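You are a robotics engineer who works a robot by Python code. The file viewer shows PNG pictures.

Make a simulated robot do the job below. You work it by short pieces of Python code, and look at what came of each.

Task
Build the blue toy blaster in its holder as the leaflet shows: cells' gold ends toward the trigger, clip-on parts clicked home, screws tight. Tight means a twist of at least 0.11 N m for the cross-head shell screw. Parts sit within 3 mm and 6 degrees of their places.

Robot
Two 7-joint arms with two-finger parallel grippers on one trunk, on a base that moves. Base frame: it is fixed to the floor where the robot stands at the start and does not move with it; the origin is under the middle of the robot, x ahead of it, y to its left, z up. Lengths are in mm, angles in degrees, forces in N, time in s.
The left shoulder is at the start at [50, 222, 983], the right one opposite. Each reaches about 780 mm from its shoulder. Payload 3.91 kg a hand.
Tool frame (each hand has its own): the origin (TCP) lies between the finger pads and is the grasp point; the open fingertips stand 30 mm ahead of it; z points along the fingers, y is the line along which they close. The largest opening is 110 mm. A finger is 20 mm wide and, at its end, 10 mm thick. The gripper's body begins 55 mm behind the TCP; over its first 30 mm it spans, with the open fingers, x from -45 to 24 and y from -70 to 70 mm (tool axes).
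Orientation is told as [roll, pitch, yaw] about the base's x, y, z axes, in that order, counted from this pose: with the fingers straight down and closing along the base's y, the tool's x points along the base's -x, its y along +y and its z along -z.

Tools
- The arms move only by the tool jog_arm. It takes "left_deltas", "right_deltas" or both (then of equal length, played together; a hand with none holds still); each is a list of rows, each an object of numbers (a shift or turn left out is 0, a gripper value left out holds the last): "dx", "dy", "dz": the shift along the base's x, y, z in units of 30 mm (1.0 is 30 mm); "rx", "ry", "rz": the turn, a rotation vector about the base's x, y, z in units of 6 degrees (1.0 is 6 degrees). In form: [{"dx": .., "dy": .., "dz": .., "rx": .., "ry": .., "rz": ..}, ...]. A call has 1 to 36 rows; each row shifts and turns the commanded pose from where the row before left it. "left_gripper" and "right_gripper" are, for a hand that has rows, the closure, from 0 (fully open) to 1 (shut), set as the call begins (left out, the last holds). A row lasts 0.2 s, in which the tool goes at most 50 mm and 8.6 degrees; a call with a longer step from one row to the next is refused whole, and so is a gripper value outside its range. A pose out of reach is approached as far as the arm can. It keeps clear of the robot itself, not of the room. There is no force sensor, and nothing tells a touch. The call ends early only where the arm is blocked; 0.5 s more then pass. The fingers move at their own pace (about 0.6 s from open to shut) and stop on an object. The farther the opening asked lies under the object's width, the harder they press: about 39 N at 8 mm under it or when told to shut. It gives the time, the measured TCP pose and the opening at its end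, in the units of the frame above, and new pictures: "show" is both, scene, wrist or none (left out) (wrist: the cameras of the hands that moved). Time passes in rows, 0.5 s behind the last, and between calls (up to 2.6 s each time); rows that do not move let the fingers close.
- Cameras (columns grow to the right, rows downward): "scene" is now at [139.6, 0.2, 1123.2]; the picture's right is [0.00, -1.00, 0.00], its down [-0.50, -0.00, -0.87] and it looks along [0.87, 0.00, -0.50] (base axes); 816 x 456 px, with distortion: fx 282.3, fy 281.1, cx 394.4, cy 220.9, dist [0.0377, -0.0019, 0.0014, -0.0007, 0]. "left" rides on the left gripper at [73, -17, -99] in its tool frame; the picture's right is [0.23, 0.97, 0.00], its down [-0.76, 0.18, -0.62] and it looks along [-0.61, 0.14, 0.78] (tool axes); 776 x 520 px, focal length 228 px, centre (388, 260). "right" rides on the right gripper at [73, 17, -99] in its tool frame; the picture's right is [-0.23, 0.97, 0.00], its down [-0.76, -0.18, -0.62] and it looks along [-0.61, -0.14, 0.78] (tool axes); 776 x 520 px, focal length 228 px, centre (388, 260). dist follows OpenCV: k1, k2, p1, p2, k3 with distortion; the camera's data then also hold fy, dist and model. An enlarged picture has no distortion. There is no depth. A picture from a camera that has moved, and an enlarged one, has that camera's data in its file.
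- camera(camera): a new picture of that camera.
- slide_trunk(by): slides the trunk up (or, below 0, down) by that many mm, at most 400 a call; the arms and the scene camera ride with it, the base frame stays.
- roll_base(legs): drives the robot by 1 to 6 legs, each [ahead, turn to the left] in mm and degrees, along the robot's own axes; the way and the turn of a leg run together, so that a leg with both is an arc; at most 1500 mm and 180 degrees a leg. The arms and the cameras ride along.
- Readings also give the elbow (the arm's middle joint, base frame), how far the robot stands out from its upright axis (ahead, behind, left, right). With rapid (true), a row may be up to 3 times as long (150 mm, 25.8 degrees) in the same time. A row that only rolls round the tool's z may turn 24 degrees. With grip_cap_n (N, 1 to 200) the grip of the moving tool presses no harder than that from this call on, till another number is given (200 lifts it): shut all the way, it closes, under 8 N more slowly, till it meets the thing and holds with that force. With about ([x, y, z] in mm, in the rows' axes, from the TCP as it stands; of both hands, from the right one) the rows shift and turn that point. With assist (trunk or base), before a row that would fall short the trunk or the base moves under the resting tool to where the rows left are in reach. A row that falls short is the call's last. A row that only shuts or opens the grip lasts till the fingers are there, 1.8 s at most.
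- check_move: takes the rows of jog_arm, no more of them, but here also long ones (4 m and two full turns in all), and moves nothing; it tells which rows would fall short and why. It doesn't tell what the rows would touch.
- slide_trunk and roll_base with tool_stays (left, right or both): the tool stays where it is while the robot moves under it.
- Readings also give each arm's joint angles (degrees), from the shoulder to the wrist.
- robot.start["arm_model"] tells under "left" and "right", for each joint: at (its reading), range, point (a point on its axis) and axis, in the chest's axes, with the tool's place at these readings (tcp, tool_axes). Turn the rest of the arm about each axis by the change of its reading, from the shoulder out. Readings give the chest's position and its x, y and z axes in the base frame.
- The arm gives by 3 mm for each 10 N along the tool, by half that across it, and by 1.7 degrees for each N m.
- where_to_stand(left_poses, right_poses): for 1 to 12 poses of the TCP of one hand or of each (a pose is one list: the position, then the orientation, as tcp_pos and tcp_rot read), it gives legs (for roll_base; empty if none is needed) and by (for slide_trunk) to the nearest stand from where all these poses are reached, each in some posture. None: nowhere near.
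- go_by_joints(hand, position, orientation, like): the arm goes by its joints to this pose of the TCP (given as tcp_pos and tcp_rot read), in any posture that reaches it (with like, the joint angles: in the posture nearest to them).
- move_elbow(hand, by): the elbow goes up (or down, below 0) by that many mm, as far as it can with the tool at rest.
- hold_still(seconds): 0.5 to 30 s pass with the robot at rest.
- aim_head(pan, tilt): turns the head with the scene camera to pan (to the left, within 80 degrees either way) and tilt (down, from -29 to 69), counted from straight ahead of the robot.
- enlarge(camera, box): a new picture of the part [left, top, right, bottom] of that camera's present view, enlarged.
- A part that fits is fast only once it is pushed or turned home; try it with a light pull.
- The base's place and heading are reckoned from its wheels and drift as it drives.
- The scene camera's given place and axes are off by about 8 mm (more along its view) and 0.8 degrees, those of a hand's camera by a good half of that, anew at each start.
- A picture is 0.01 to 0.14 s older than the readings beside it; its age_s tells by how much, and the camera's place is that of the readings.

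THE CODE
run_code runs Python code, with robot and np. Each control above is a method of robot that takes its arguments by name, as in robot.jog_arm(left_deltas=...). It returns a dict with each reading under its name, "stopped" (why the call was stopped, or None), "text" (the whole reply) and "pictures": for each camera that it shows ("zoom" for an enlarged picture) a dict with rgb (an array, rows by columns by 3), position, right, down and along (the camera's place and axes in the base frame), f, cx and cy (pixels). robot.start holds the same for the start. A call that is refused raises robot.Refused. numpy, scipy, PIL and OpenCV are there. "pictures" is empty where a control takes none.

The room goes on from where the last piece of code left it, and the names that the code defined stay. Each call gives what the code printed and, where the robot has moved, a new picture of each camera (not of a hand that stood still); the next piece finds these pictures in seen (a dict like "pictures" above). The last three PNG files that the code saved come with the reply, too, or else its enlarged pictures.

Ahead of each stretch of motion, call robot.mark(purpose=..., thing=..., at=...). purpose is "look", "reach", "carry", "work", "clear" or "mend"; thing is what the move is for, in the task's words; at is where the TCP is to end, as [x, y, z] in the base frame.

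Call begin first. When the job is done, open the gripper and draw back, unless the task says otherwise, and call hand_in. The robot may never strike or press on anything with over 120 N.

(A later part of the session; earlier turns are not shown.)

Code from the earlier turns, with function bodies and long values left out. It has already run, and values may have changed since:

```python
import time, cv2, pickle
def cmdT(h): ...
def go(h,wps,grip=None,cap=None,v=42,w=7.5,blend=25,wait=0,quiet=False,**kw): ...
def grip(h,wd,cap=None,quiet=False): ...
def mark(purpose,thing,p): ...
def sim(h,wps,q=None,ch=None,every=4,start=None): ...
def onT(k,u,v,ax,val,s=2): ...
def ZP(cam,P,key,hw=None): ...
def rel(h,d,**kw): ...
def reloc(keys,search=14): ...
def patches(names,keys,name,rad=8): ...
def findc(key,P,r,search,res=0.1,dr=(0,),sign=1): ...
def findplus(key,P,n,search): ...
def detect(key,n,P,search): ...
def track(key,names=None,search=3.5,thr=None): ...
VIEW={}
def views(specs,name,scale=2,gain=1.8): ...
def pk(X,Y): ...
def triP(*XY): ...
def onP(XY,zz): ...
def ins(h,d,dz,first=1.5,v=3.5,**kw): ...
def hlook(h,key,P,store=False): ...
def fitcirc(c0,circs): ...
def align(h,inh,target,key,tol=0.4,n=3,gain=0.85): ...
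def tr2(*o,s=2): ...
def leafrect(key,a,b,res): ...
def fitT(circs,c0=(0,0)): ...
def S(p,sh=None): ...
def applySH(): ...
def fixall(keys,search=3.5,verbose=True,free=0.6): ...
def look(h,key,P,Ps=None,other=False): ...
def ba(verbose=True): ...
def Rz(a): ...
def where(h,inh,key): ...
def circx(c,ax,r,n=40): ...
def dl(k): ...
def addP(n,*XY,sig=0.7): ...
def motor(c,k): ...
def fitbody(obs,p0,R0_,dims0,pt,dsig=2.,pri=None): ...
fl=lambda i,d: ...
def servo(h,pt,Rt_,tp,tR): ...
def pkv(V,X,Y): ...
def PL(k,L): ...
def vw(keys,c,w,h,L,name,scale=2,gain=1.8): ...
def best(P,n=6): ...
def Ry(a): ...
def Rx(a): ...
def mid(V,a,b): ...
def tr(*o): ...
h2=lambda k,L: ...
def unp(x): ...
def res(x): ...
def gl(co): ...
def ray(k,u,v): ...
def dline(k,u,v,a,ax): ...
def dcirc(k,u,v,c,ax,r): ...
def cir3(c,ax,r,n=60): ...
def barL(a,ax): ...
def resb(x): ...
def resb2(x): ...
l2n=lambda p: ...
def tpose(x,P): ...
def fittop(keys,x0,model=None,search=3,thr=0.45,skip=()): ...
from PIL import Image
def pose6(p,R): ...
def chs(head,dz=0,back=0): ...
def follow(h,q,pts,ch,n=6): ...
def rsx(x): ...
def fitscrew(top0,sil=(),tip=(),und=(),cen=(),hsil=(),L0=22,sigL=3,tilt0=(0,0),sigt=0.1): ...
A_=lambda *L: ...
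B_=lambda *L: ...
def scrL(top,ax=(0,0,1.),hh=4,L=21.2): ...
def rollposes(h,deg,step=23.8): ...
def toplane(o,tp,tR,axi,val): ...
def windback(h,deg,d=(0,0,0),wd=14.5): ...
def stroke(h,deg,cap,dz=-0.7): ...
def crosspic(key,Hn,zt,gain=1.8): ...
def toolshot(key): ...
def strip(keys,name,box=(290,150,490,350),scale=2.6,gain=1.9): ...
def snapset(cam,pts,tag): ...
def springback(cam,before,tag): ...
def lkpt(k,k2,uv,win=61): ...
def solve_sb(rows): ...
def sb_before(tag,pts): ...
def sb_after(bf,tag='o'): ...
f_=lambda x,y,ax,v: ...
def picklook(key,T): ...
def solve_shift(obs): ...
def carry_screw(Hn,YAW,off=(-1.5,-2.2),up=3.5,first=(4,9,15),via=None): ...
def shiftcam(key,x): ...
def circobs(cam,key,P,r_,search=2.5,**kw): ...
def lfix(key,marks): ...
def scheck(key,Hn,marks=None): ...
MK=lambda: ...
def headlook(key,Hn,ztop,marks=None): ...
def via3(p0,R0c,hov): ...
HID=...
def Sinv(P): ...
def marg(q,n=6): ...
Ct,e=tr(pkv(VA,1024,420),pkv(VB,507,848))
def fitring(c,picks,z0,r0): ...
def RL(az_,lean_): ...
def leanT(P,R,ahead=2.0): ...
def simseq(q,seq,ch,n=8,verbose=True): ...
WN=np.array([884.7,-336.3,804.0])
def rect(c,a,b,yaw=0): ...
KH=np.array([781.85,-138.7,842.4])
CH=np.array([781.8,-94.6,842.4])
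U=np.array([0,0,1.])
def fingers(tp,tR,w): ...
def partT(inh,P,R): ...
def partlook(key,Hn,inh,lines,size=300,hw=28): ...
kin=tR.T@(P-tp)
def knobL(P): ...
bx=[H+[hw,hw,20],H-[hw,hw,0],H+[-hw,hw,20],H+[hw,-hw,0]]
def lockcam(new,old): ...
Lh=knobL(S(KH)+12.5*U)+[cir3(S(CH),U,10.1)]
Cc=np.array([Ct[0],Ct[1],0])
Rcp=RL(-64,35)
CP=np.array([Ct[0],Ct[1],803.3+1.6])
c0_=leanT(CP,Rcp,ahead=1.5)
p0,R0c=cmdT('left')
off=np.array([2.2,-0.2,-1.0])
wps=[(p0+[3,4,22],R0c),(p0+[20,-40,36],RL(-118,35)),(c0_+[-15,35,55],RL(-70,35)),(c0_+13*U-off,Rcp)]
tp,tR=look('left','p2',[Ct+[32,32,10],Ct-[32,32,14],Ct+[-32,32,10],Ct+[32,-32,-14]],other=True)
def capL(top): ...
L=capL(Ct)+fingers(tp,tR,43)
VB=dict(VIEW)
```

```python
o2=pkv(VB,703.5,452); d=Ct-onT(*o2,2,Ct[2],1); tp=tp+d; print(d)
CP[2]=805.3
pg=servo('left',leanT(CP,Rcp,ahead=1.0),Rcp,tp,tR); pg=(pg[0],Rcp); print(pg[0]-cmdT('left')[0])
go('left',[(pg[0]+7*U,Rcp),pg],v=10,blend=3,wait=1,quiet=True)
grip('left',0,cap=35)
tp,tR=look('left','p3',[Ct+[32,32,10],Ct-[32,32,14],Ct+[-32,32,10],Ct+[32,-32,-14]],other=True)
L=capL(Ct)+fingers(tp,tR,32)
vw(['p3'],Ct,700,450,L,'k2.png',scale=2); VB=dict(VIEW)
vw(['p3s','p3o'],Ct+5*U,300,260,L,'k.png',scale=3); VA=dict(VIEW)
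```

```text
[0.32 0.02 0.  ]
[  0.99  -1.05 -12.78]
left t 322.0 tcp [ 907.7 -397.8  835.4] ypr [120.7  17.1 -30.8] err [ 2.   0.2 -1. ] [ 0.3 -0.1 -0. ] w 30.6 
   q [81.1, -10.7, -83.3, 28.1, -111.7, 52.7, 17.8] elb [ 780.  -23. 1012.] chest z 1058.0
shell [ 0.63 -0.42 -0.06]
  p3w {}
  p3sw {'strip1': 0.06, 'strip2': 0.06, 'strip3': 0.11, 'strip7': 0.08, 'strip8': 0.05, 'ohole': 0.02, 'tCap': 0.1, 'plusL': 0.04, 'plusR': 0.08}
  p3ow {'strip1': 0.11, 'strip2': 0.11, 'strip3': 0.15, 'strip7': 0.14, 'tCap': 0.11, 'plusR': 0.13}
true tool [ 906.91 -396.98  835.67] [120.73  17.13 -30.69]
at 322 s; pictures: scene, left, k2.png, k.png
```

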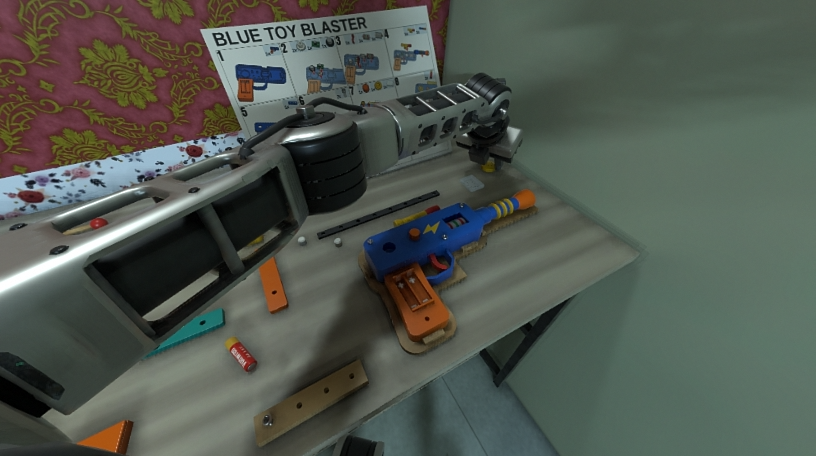

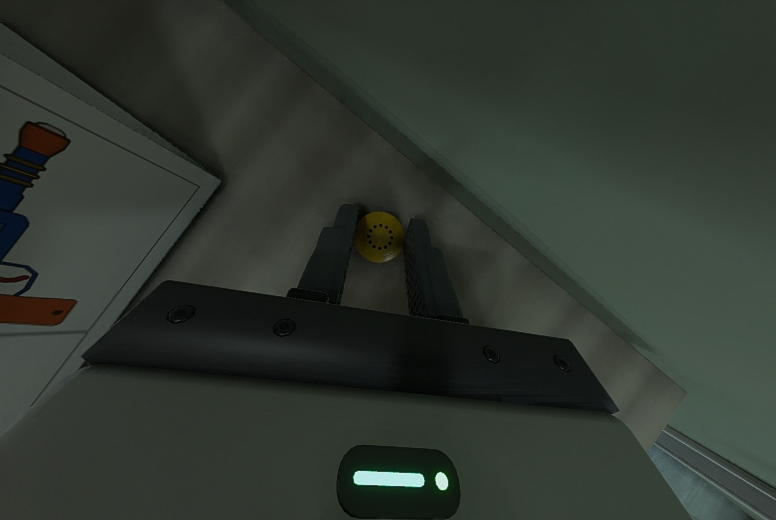

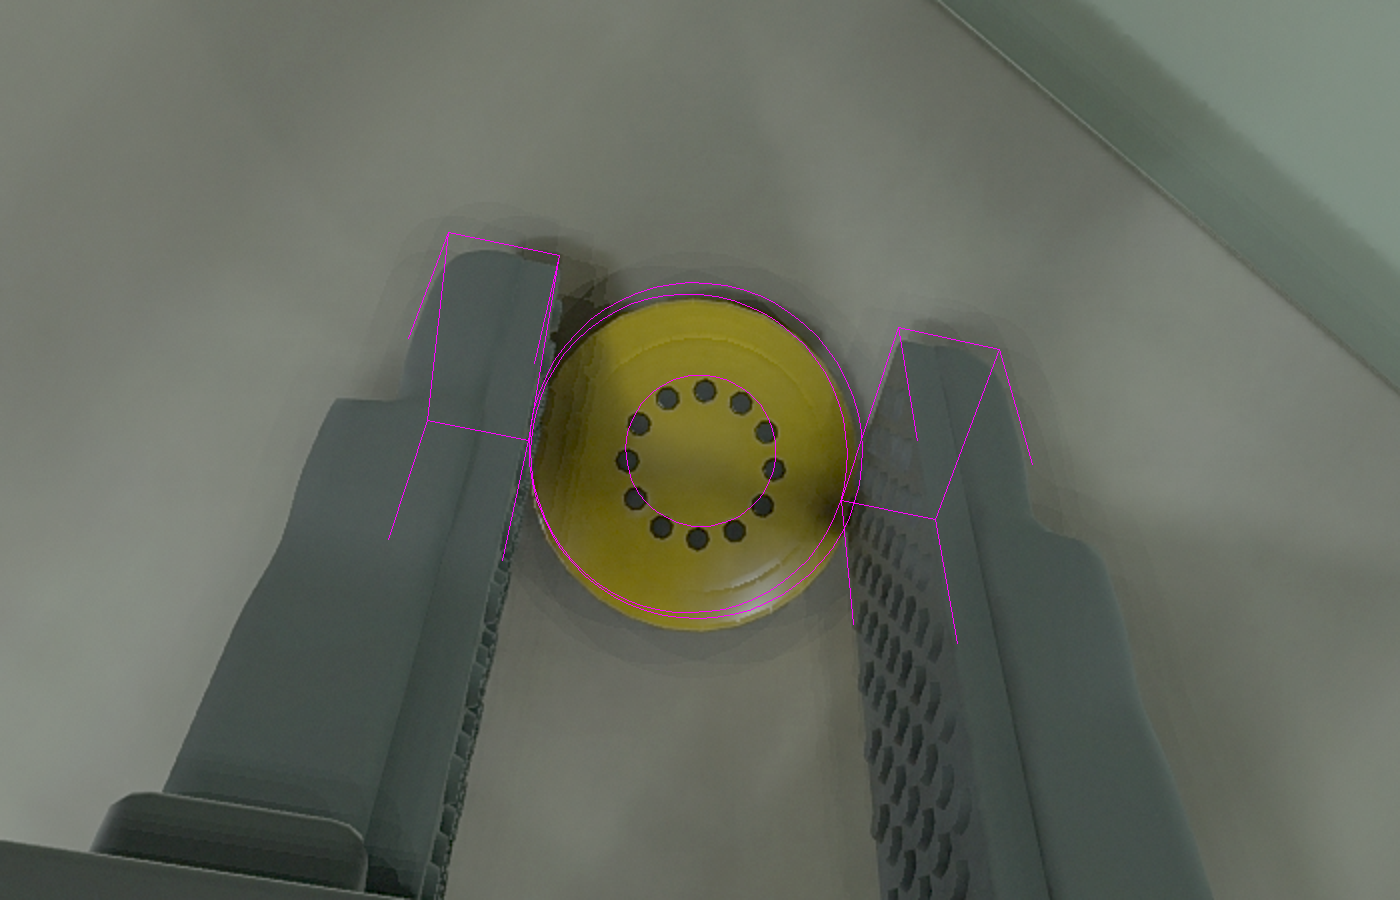

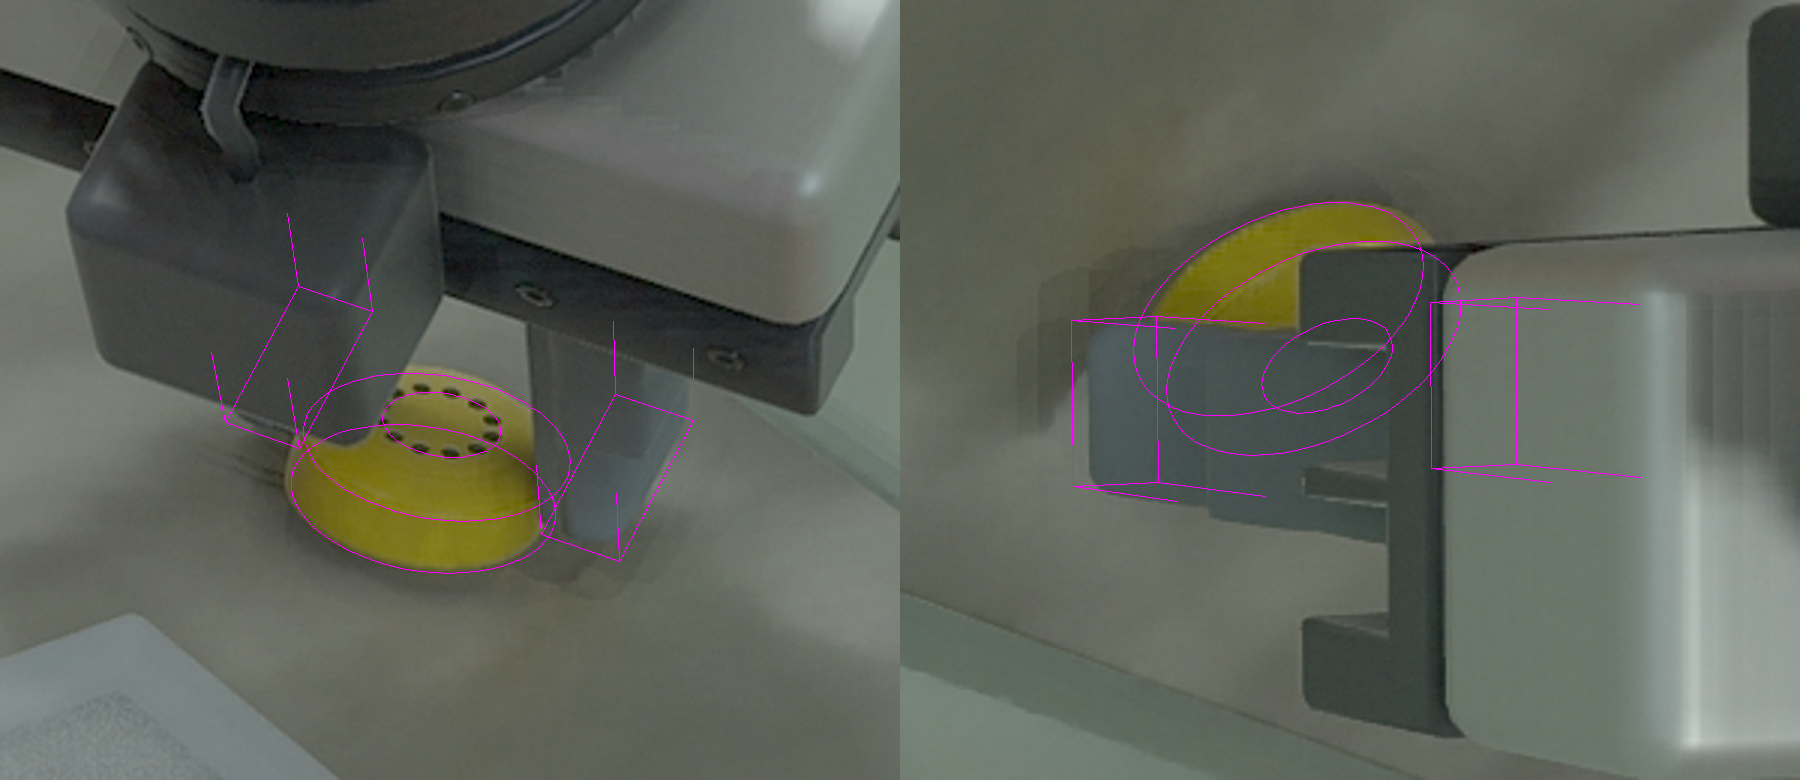

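```python
o1=pkv(VB,701,465); Pk=onT(*o1,2,Ct[2],1); cin=tR.T@(Pk-tp); print(cin)
Rc2=RL(-130,35)
hov=partT(cin,S(CH)+[0,0,10.8+3+3.5],Rc2)-[1.8,0.8,0]
p0,R0c=cmdT('left')
wps=[(p0+[0,2,22],R0c),(p0+[-25,70,68],RL(-74,35)),(hov+[22,-35,24],RL(-122,35)),(hov,Rc2)]
print(hov); sim('left',wps,every=2)
mark('carry','yellow cap',hov-6.5*U)
go('left',wps,wait=1,blend=15)
HID.add('tCap')
tp,tR,top=partlook('p4',CH,cin,None,hw=34)
vw(['p4','p4s','p4o'],S(CH)+[0,0,10],400,400,capL(top)+[cir3(S(CH),U,10.1)],'k.png',scale=1.65); VA=dict(VIEW)
```

```text
[-4.54  0.31 23.02]
[787.02 -88.77 881.16]
0 [ 904. -391.  856.] [  83.   -7.  -84.   37. -113.   55.   22.] e0.0 elb [ 798.  -11. 1023.]
2 [ 883. -334.  899.] [  85.   11.  -83.   68. -111.   62.   26.] e0.0 elb [ 859.   58. 1036.]
4 [ 862. -275.  905.] [  84.   24.  -81.   86. -105.   62.   16.] e0.0 elb [ 888.  119. 1031.]
6 [ 842. -216.  905.] [ 82.  35. -79.  99. -97.  62.   2.] e0.0 elb [ 901.  175. 1026.]
8 [ 821. -158.  905.] [ 80.  45. -77. 108. -87.  64. -14.] e0.0 elb [ 903.  225. 1022.]
10 [ 794. -100.  889.] [ 76.  53. -75. 117. -80.  65. -29.] e0.0 elb [ 897.  271. 1015.]
11 [787. -89. 881.] [ 74.  55. -76. 118. -80.  65. -32.] e0.0 elb [ 895.  280. 1012.]
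left t 324.9 tcp [785.5 -88.  878.6] ypr [ 44.2 -24.  -26.1] err [-1.5  0.8 -2.6] [-0.1 -0.3 -0.1] w 30.6 
   q [74.1, 55.1, -76.0, 118.9, -80.2, 64.6, -31.5] elb [ 894.  282. 1013.] chest z 1058.0
shell [ 0.68 -0.45 -0.06]
  p4w {'griphole': 0.28, 'plusL': 0.12, 'plusR': 0.03, 'minusL': 0.21, 'minusR': 0.27}
  p4sw {'strip1': 0.06, 'strip2': 0.02, 'strip3': 0.12, 'ohole': 0.21, 'ohole2': 0.22, 'plusL': 0.03, 'plusR': 0.02}
  p4ow {'strip1': 0.08, 'strip2': 0.08, 'strip3': 0.16, 'plusR': 0.02}
true tool [786.78 -88.01 879.93] [ 44.2  -24.01 -26.06]
part ref - hole [-2.   -0.01 16.04] true-cmd [-0.23  0.76 -1.23]
at 325 s; pictures: scene, left, k.png
```

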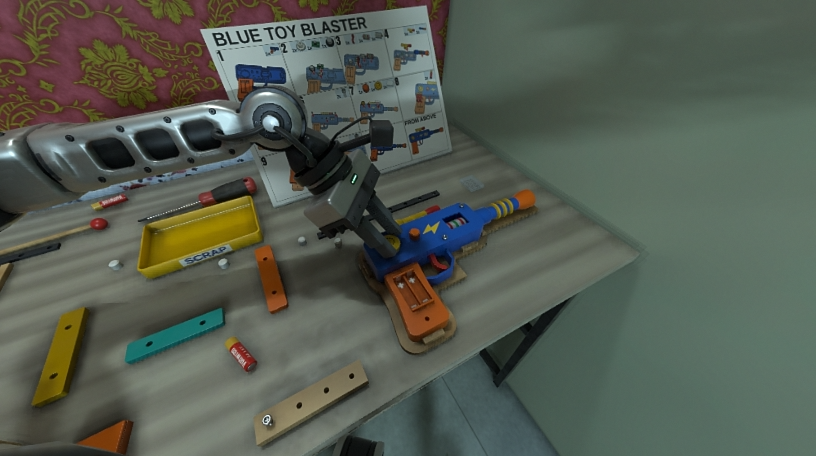

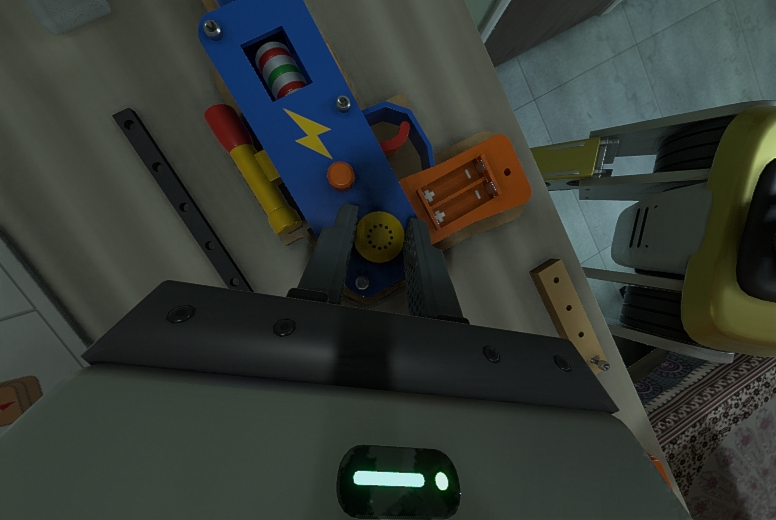

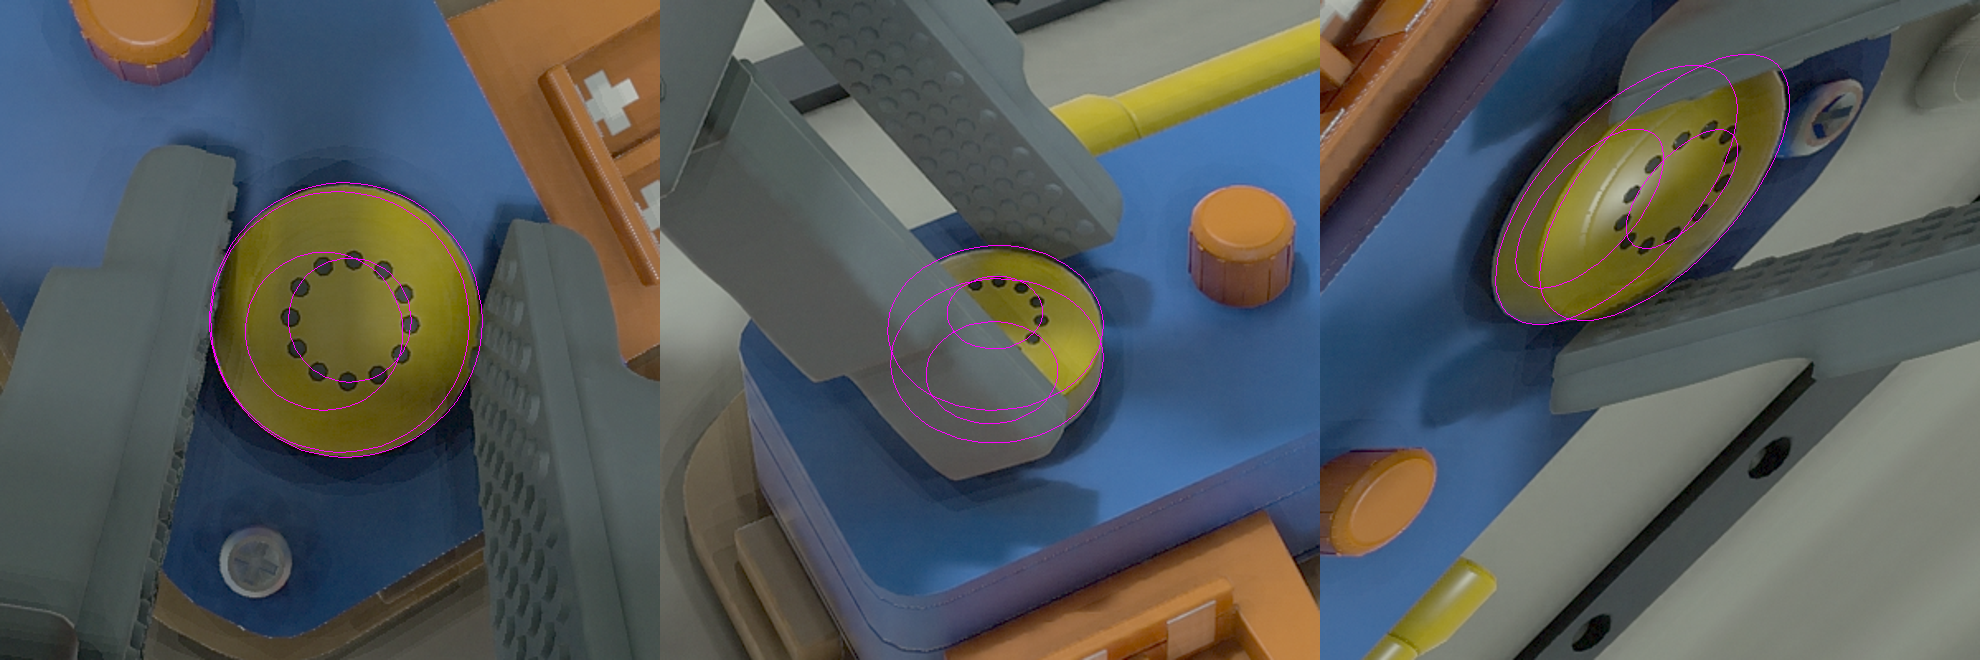

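```python
P,er=tr(*A_((351,321),(1678,187),(995,316))); print(P-S(CH),er); cin=tR.T@(P-tp); print(cin)
d=S(CH)-P
ins('left',(d[0]-0.4,d[1]),-4.0,first=0.3)
tp,tR,top=partlook('p5',CH,cin,None,hw=34)
vw(['p5','p5s','p5o'],S(CH)+[0,0,10],400,400,capL(S(CH)+10.8*U),'k.png',scale=1.65); VA=dict(VIEW)
```

```text
[-2.19  0.17 15.33] [0.2 0.3 0.2]
[-4.96  0.58 23.59]
left t 325.7 tcp [788.6 -88.4 876.3] ypr [ 44.4 -24.  -26.3] err [-0.2  0.5 -0.9] [-0.2 -0.2  0.1] w 30.6 
   q [73.9, 54.9, -76.0, 118.3, -80.2, 64.5, -32.0] elb [ 895.  278. 1012.] chest z 1058.0
shell [ 0.71 -0.45 -0.05]
  p5w {'griphole': 0.25, 'plusL': 0.03, 'plusR': 0.02, 'minusL': 0.23, 'minusR': 0.12}
  p5sw {'strip1': 0.05, 'strip2': 0.12, 'strip3': 0.13, 'ohole': 0.21, 'ohole2': 0.22, 'plusL': 0.08, 'plusR': 0.04}
  p5ow {'strip1': 0.1, 'strip2': 0.03, 'strip3': 0.13, 'plusR': 0.02}
true tool [789.01 -88.52 877.4 ] [ 44.31 -24.06 -26.09]
part ref - hole [-0.01 -0.35 12.82] true-cmd [0.2  0.42 0.25]
at 326 s; pictures: scene, k.png
```

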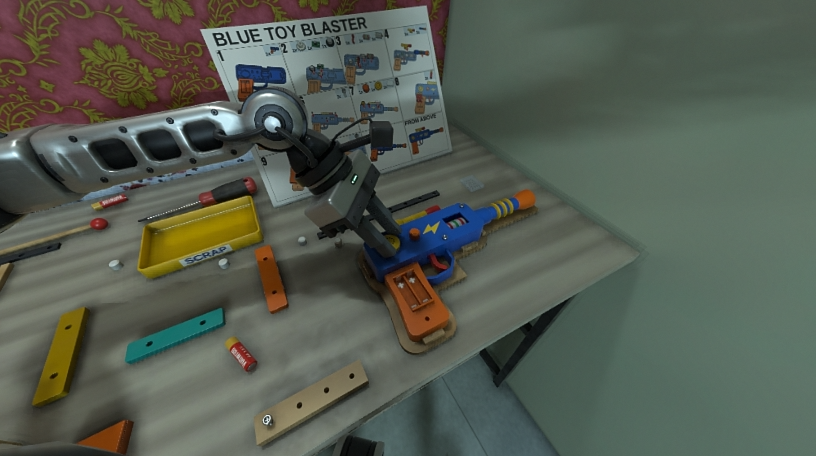

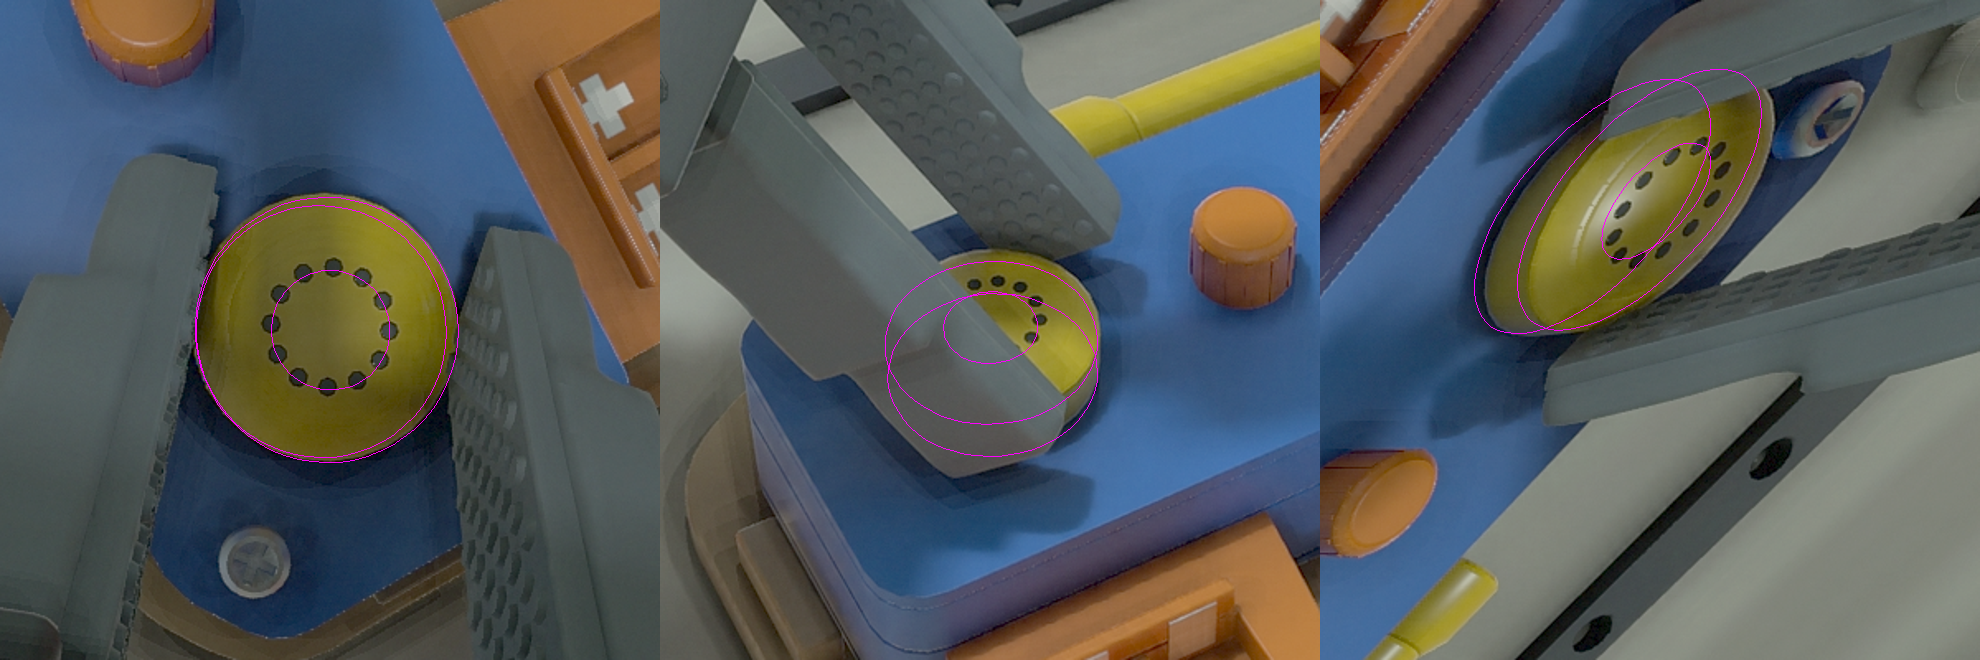

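```python
mark('work','yellow cap',cmdT('left')[0]+[0,0,-7.2])
rel('left',[0,0.3,-7.2],v=2.5,wait=1)
tp,tR,top=partlook('p6',CH,cin,None,hw=34)
vw(['p6','p6s','p6o'],S(CH)+[0,0,10],400,400,capL(S(CH)+10.8*U),'k.png',scale=1.65); VA=dict(VIEW)
```

```text
left t 326.8 tcp [788.2 -87.6 873.9] ypr [ 44.1 -24.4 -26.4] err [-0.6  1.1  3.9] [-0.3  0.1 -0. ] w 30.5 
   q [73.2, 55.1, -76.0, 118.1, -80.1, 64.0, -32.8] elb [ 893.  283. 1009.] chest z 1058.1
shell [ 0.6  -0.34 -0.1 ]
  p6w {'griphole': 0.34, 'plusL': 0.1, 'plusR': 0.07, 'minusL': 0.17, 'minusR': 0.16}
  p6sw {'strip1': 0.08, 'strip2': 0.14, 'strip3': 0.2, 'ohole': 0.12, 'ohole2': 0.12, 'plusL': 0.05, 'plusR': 0.04}
  p6ow {'strip1': 0.17, 'strip2': 0.07, 'strip3': 0.15, 'plusR': 0.06}
true tool [788.79 -87.66 874.95] [ 44.03 -24.48 -26.38]
part ref - hole [-0.3   0.28 10.44] true-cmd [-0.02  0.98  4.99]
at 327 s; pictures: scene, k.png
```

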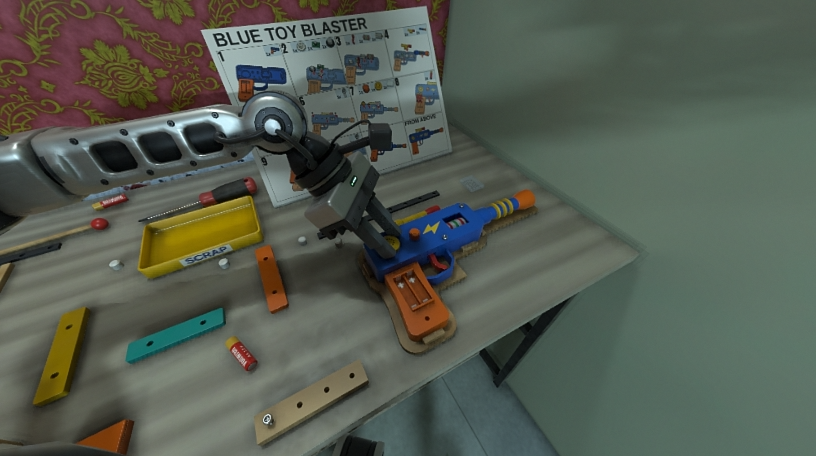

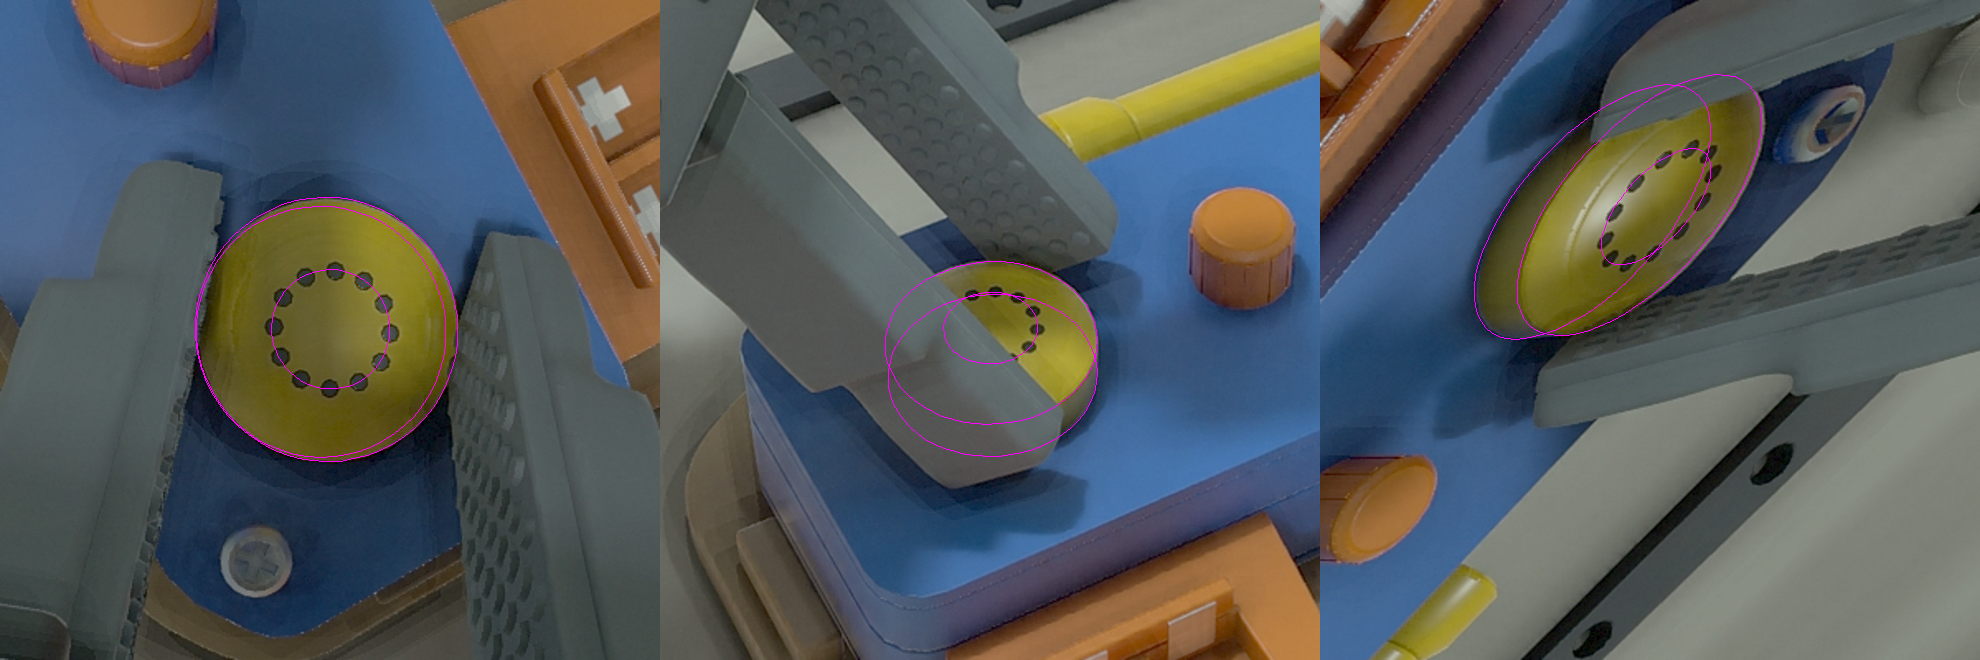

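```python
def pulltest(key,old,Hn,L,dz,hw=34):
    rel('left',[0,0,dz],v=4,wait=1)
    H=S(Hn); bx=[H+[hw,hw,20],H-[hw,hw,0],H+[-hw,hw,20],H+[hw,-hw,0]]
    ZP('right',bx,key+'o'); ZP('scene',bx,key+'s'); lockcam(key+'o',old+'o'); lockcam(key+'s',old+'s')
    vw([old+'o',key+'o'],H+[0,0,5],440,400,L,'k.png',scale=2.1)
    vw([old+'s',key+'s'],H+[0,0,5],440,400,L,'k2.png',scale=2.1)
pulltest('p7','p6',CH,capL(S(CH)+10.8*U)+knobL(S(KH)+12.9*U),7.2)
```

```text
left t 327.8 tcp [788.3 -88.  874.4] ypr [ 44.2 -24.4 -25.8] err [-0.5  0.7 -2.8] [ 0.2  0.1 -0.2] w 30.5 
   q [73.6, 54.9, -76.0, 118.0, -79.9, 64.7, -32.4] elb [ 893.  282. 1009.] chest z 1057.5
at 328 s; pictures: scene, k.png, k2.png
```

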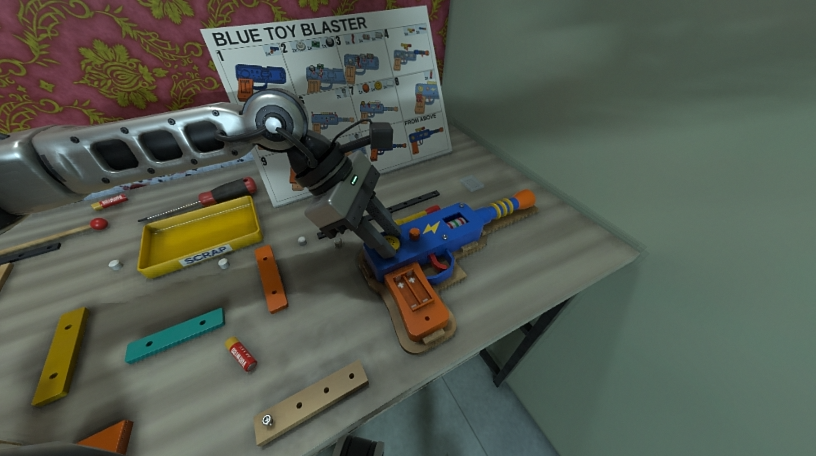

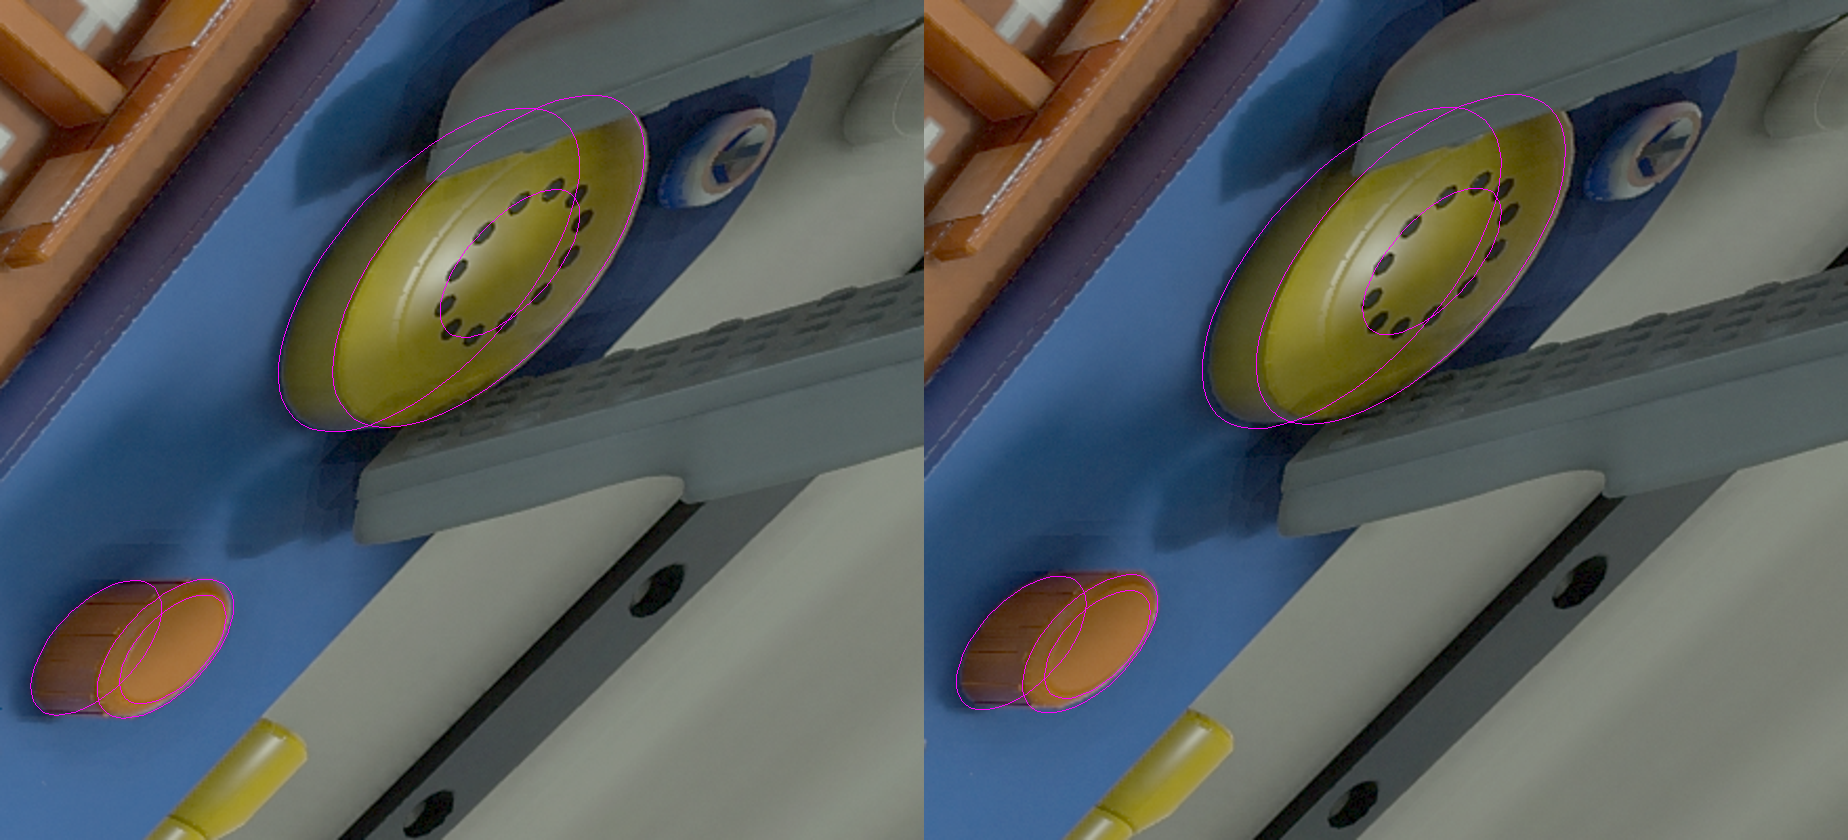

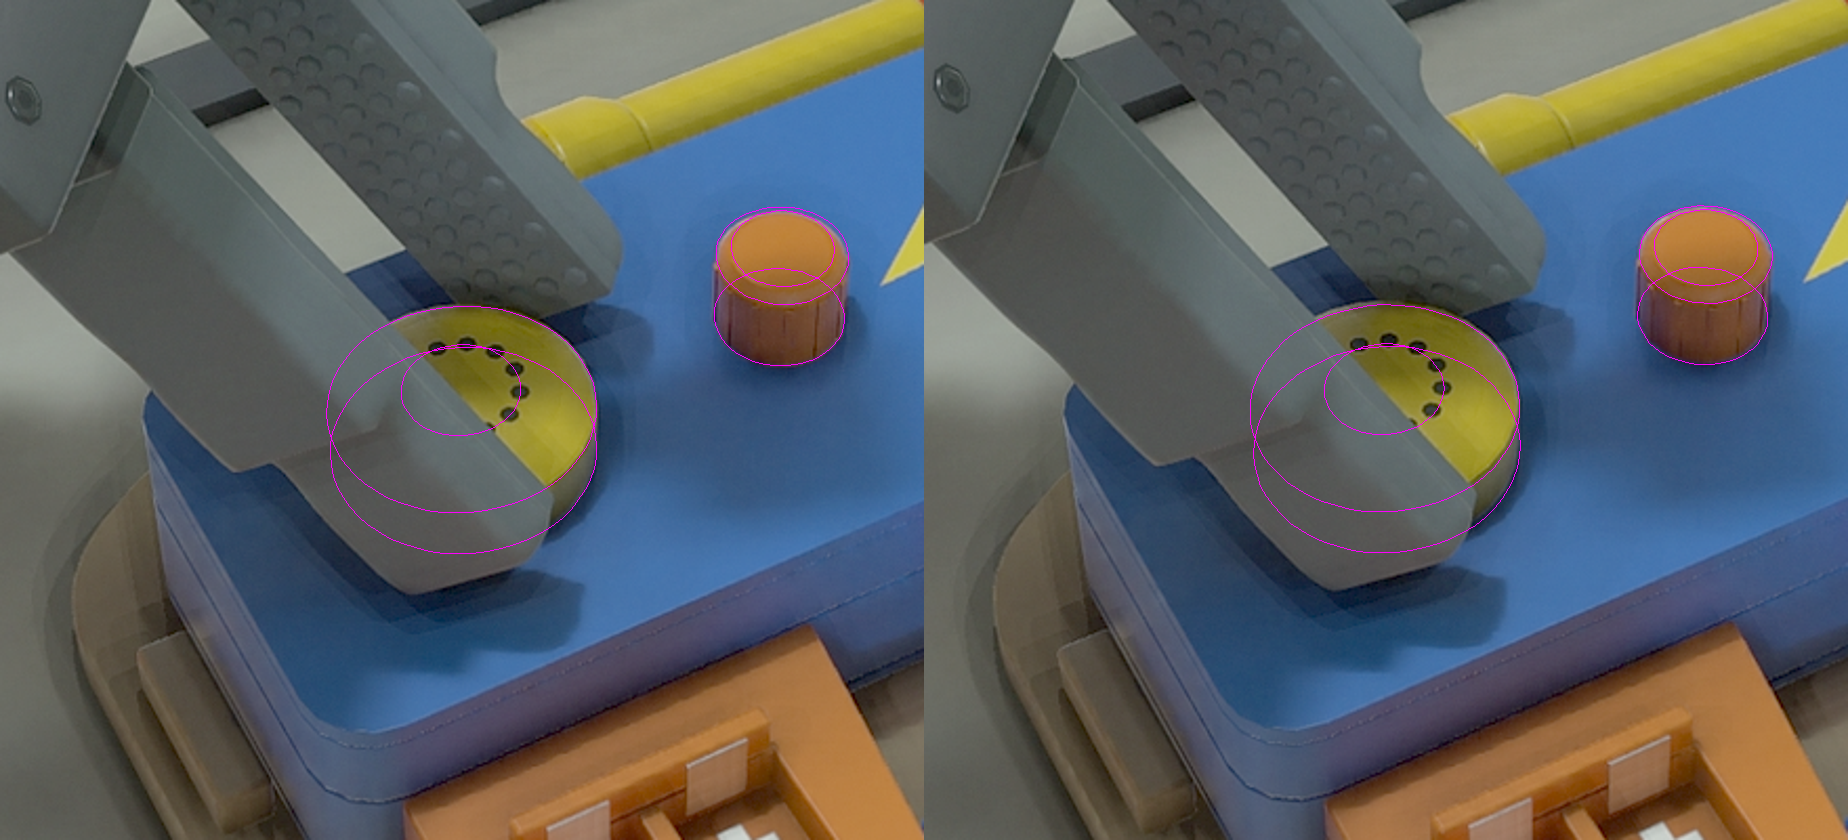

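```python
pulltest('p8','p6',CH,capL(S(CH)+10.8*U)+knobL(S(KH)+12.9*U),2.0)
```

```text
left t 328.3 tcp [788.7 -87.9 876.8] ypr [ 44.3 -24.4 -25.6] err [-0.1  0.8 -2.4] [ 0.4  0.2 -0.2] w 30.5 
   q [73.7, 54.7, -75.9, 117.9, -79.8, 65.0, -32.3] elb [ 895.  278. 1012.] chest z 1057.6
at 328 s; pictures: scene, k.png, k2.png
```

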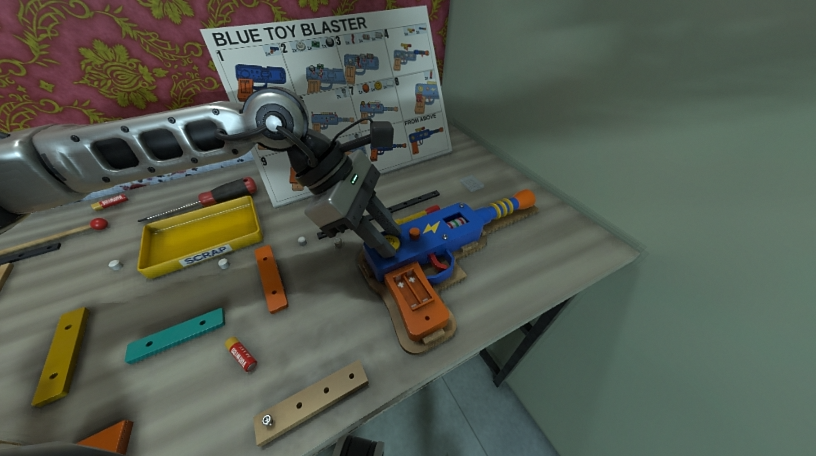

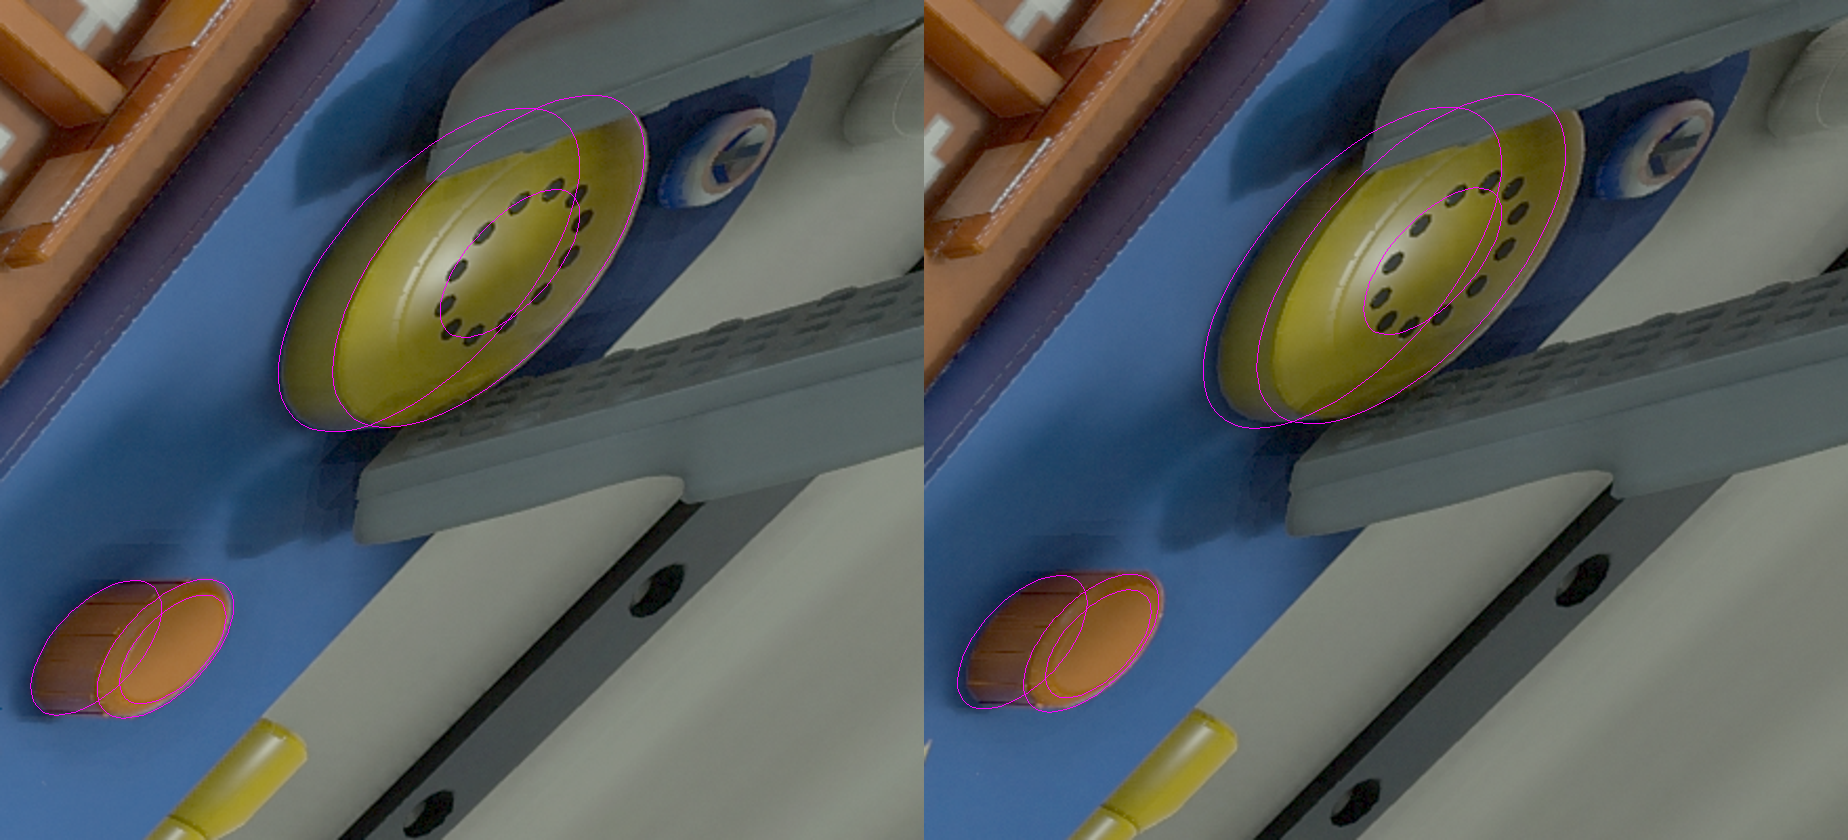

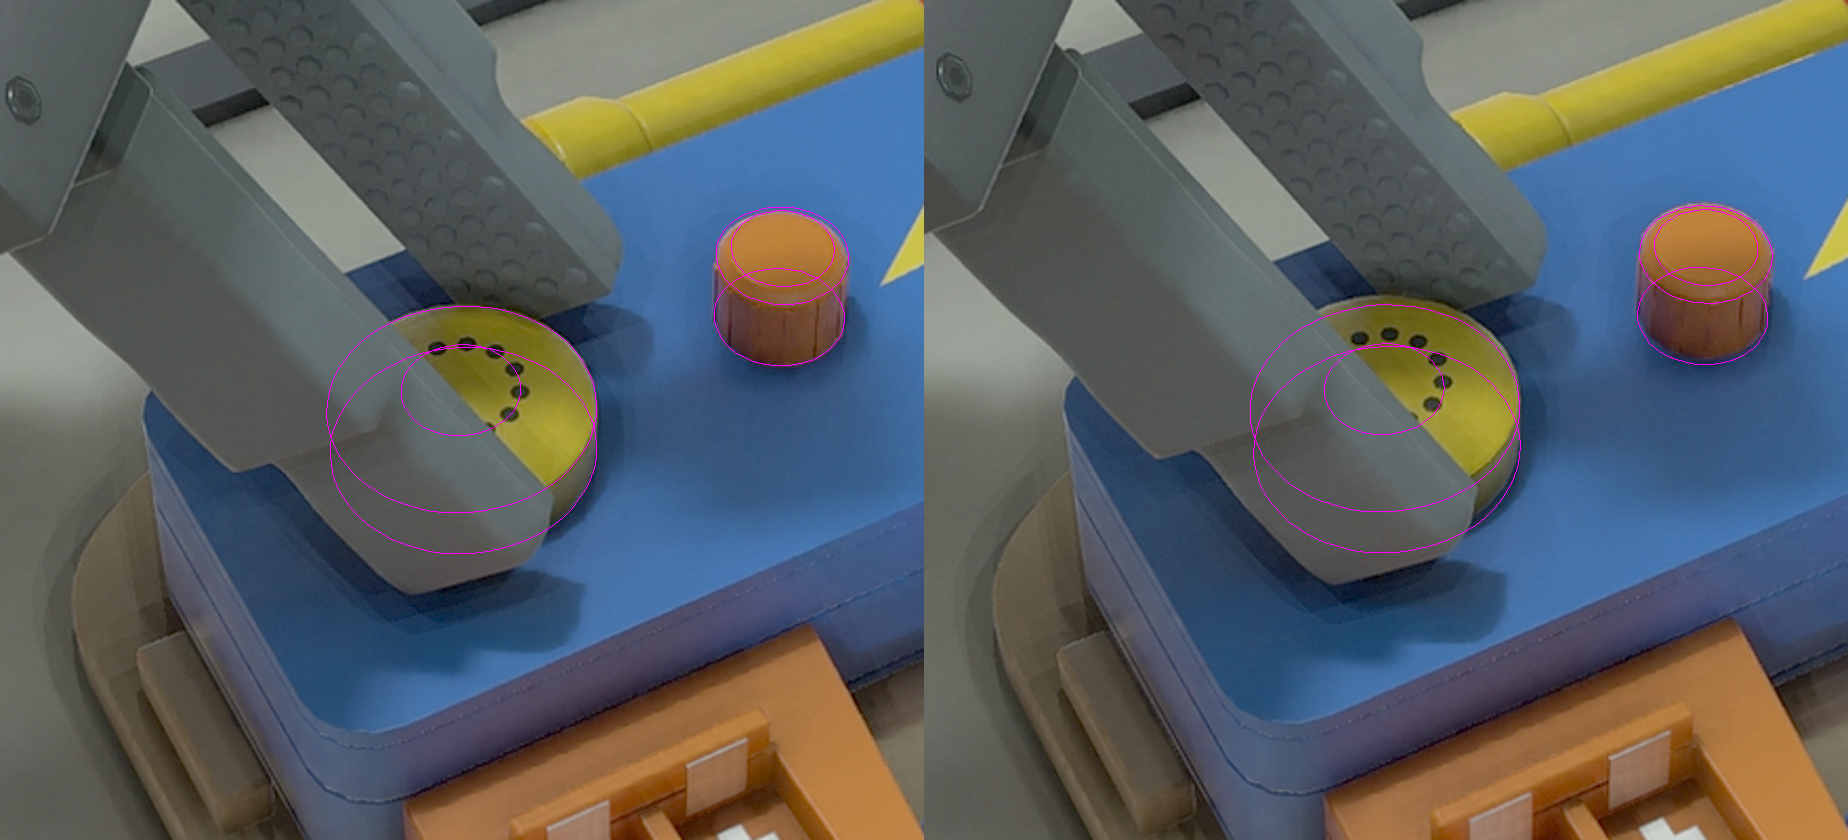

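```python
mark('clear','yellow cap',cmdT('left')[0]+[0,0,-3.8])
rel('left',[0,0,-3.8],v=3.5,quiet=True)
grip('left',42,quiet=False)
L=[]
vw(['p0sW','p0oW'],WN,270,200,L,'k2.png',scale=3.5,gain=2.0); VB=dict(VIEW)
im=Image.open('k2.png'); a=np.asarray(im).astype(float); g=a[...,2]-0.5*a[...,0]; g=cv2.GaussianBlur(g,(0,0),2); lo,hi=np.percentile(g,[20,99]); Image.fromarray(np.clip((g-lo)/(hi-lo)*255,0,255).astype(np.uint8)).save('k3.png')
```

```text
left t 329.5 tcp [789.9 -89.2 874.3] ypr [ 44.1 -24.1 -26.2] err [ 1.1 -0.6 -1.1] [-0.2 -0.3 -0.1] w 42.5 
   q [73.3, 55.0, -75.9, 117.8, -80.2, 64.4, -33.0] elb [ 893.  280. 1009.] chest z 1057.7
at 329 s; pictures: scene, left, k2.png, k3.png
```

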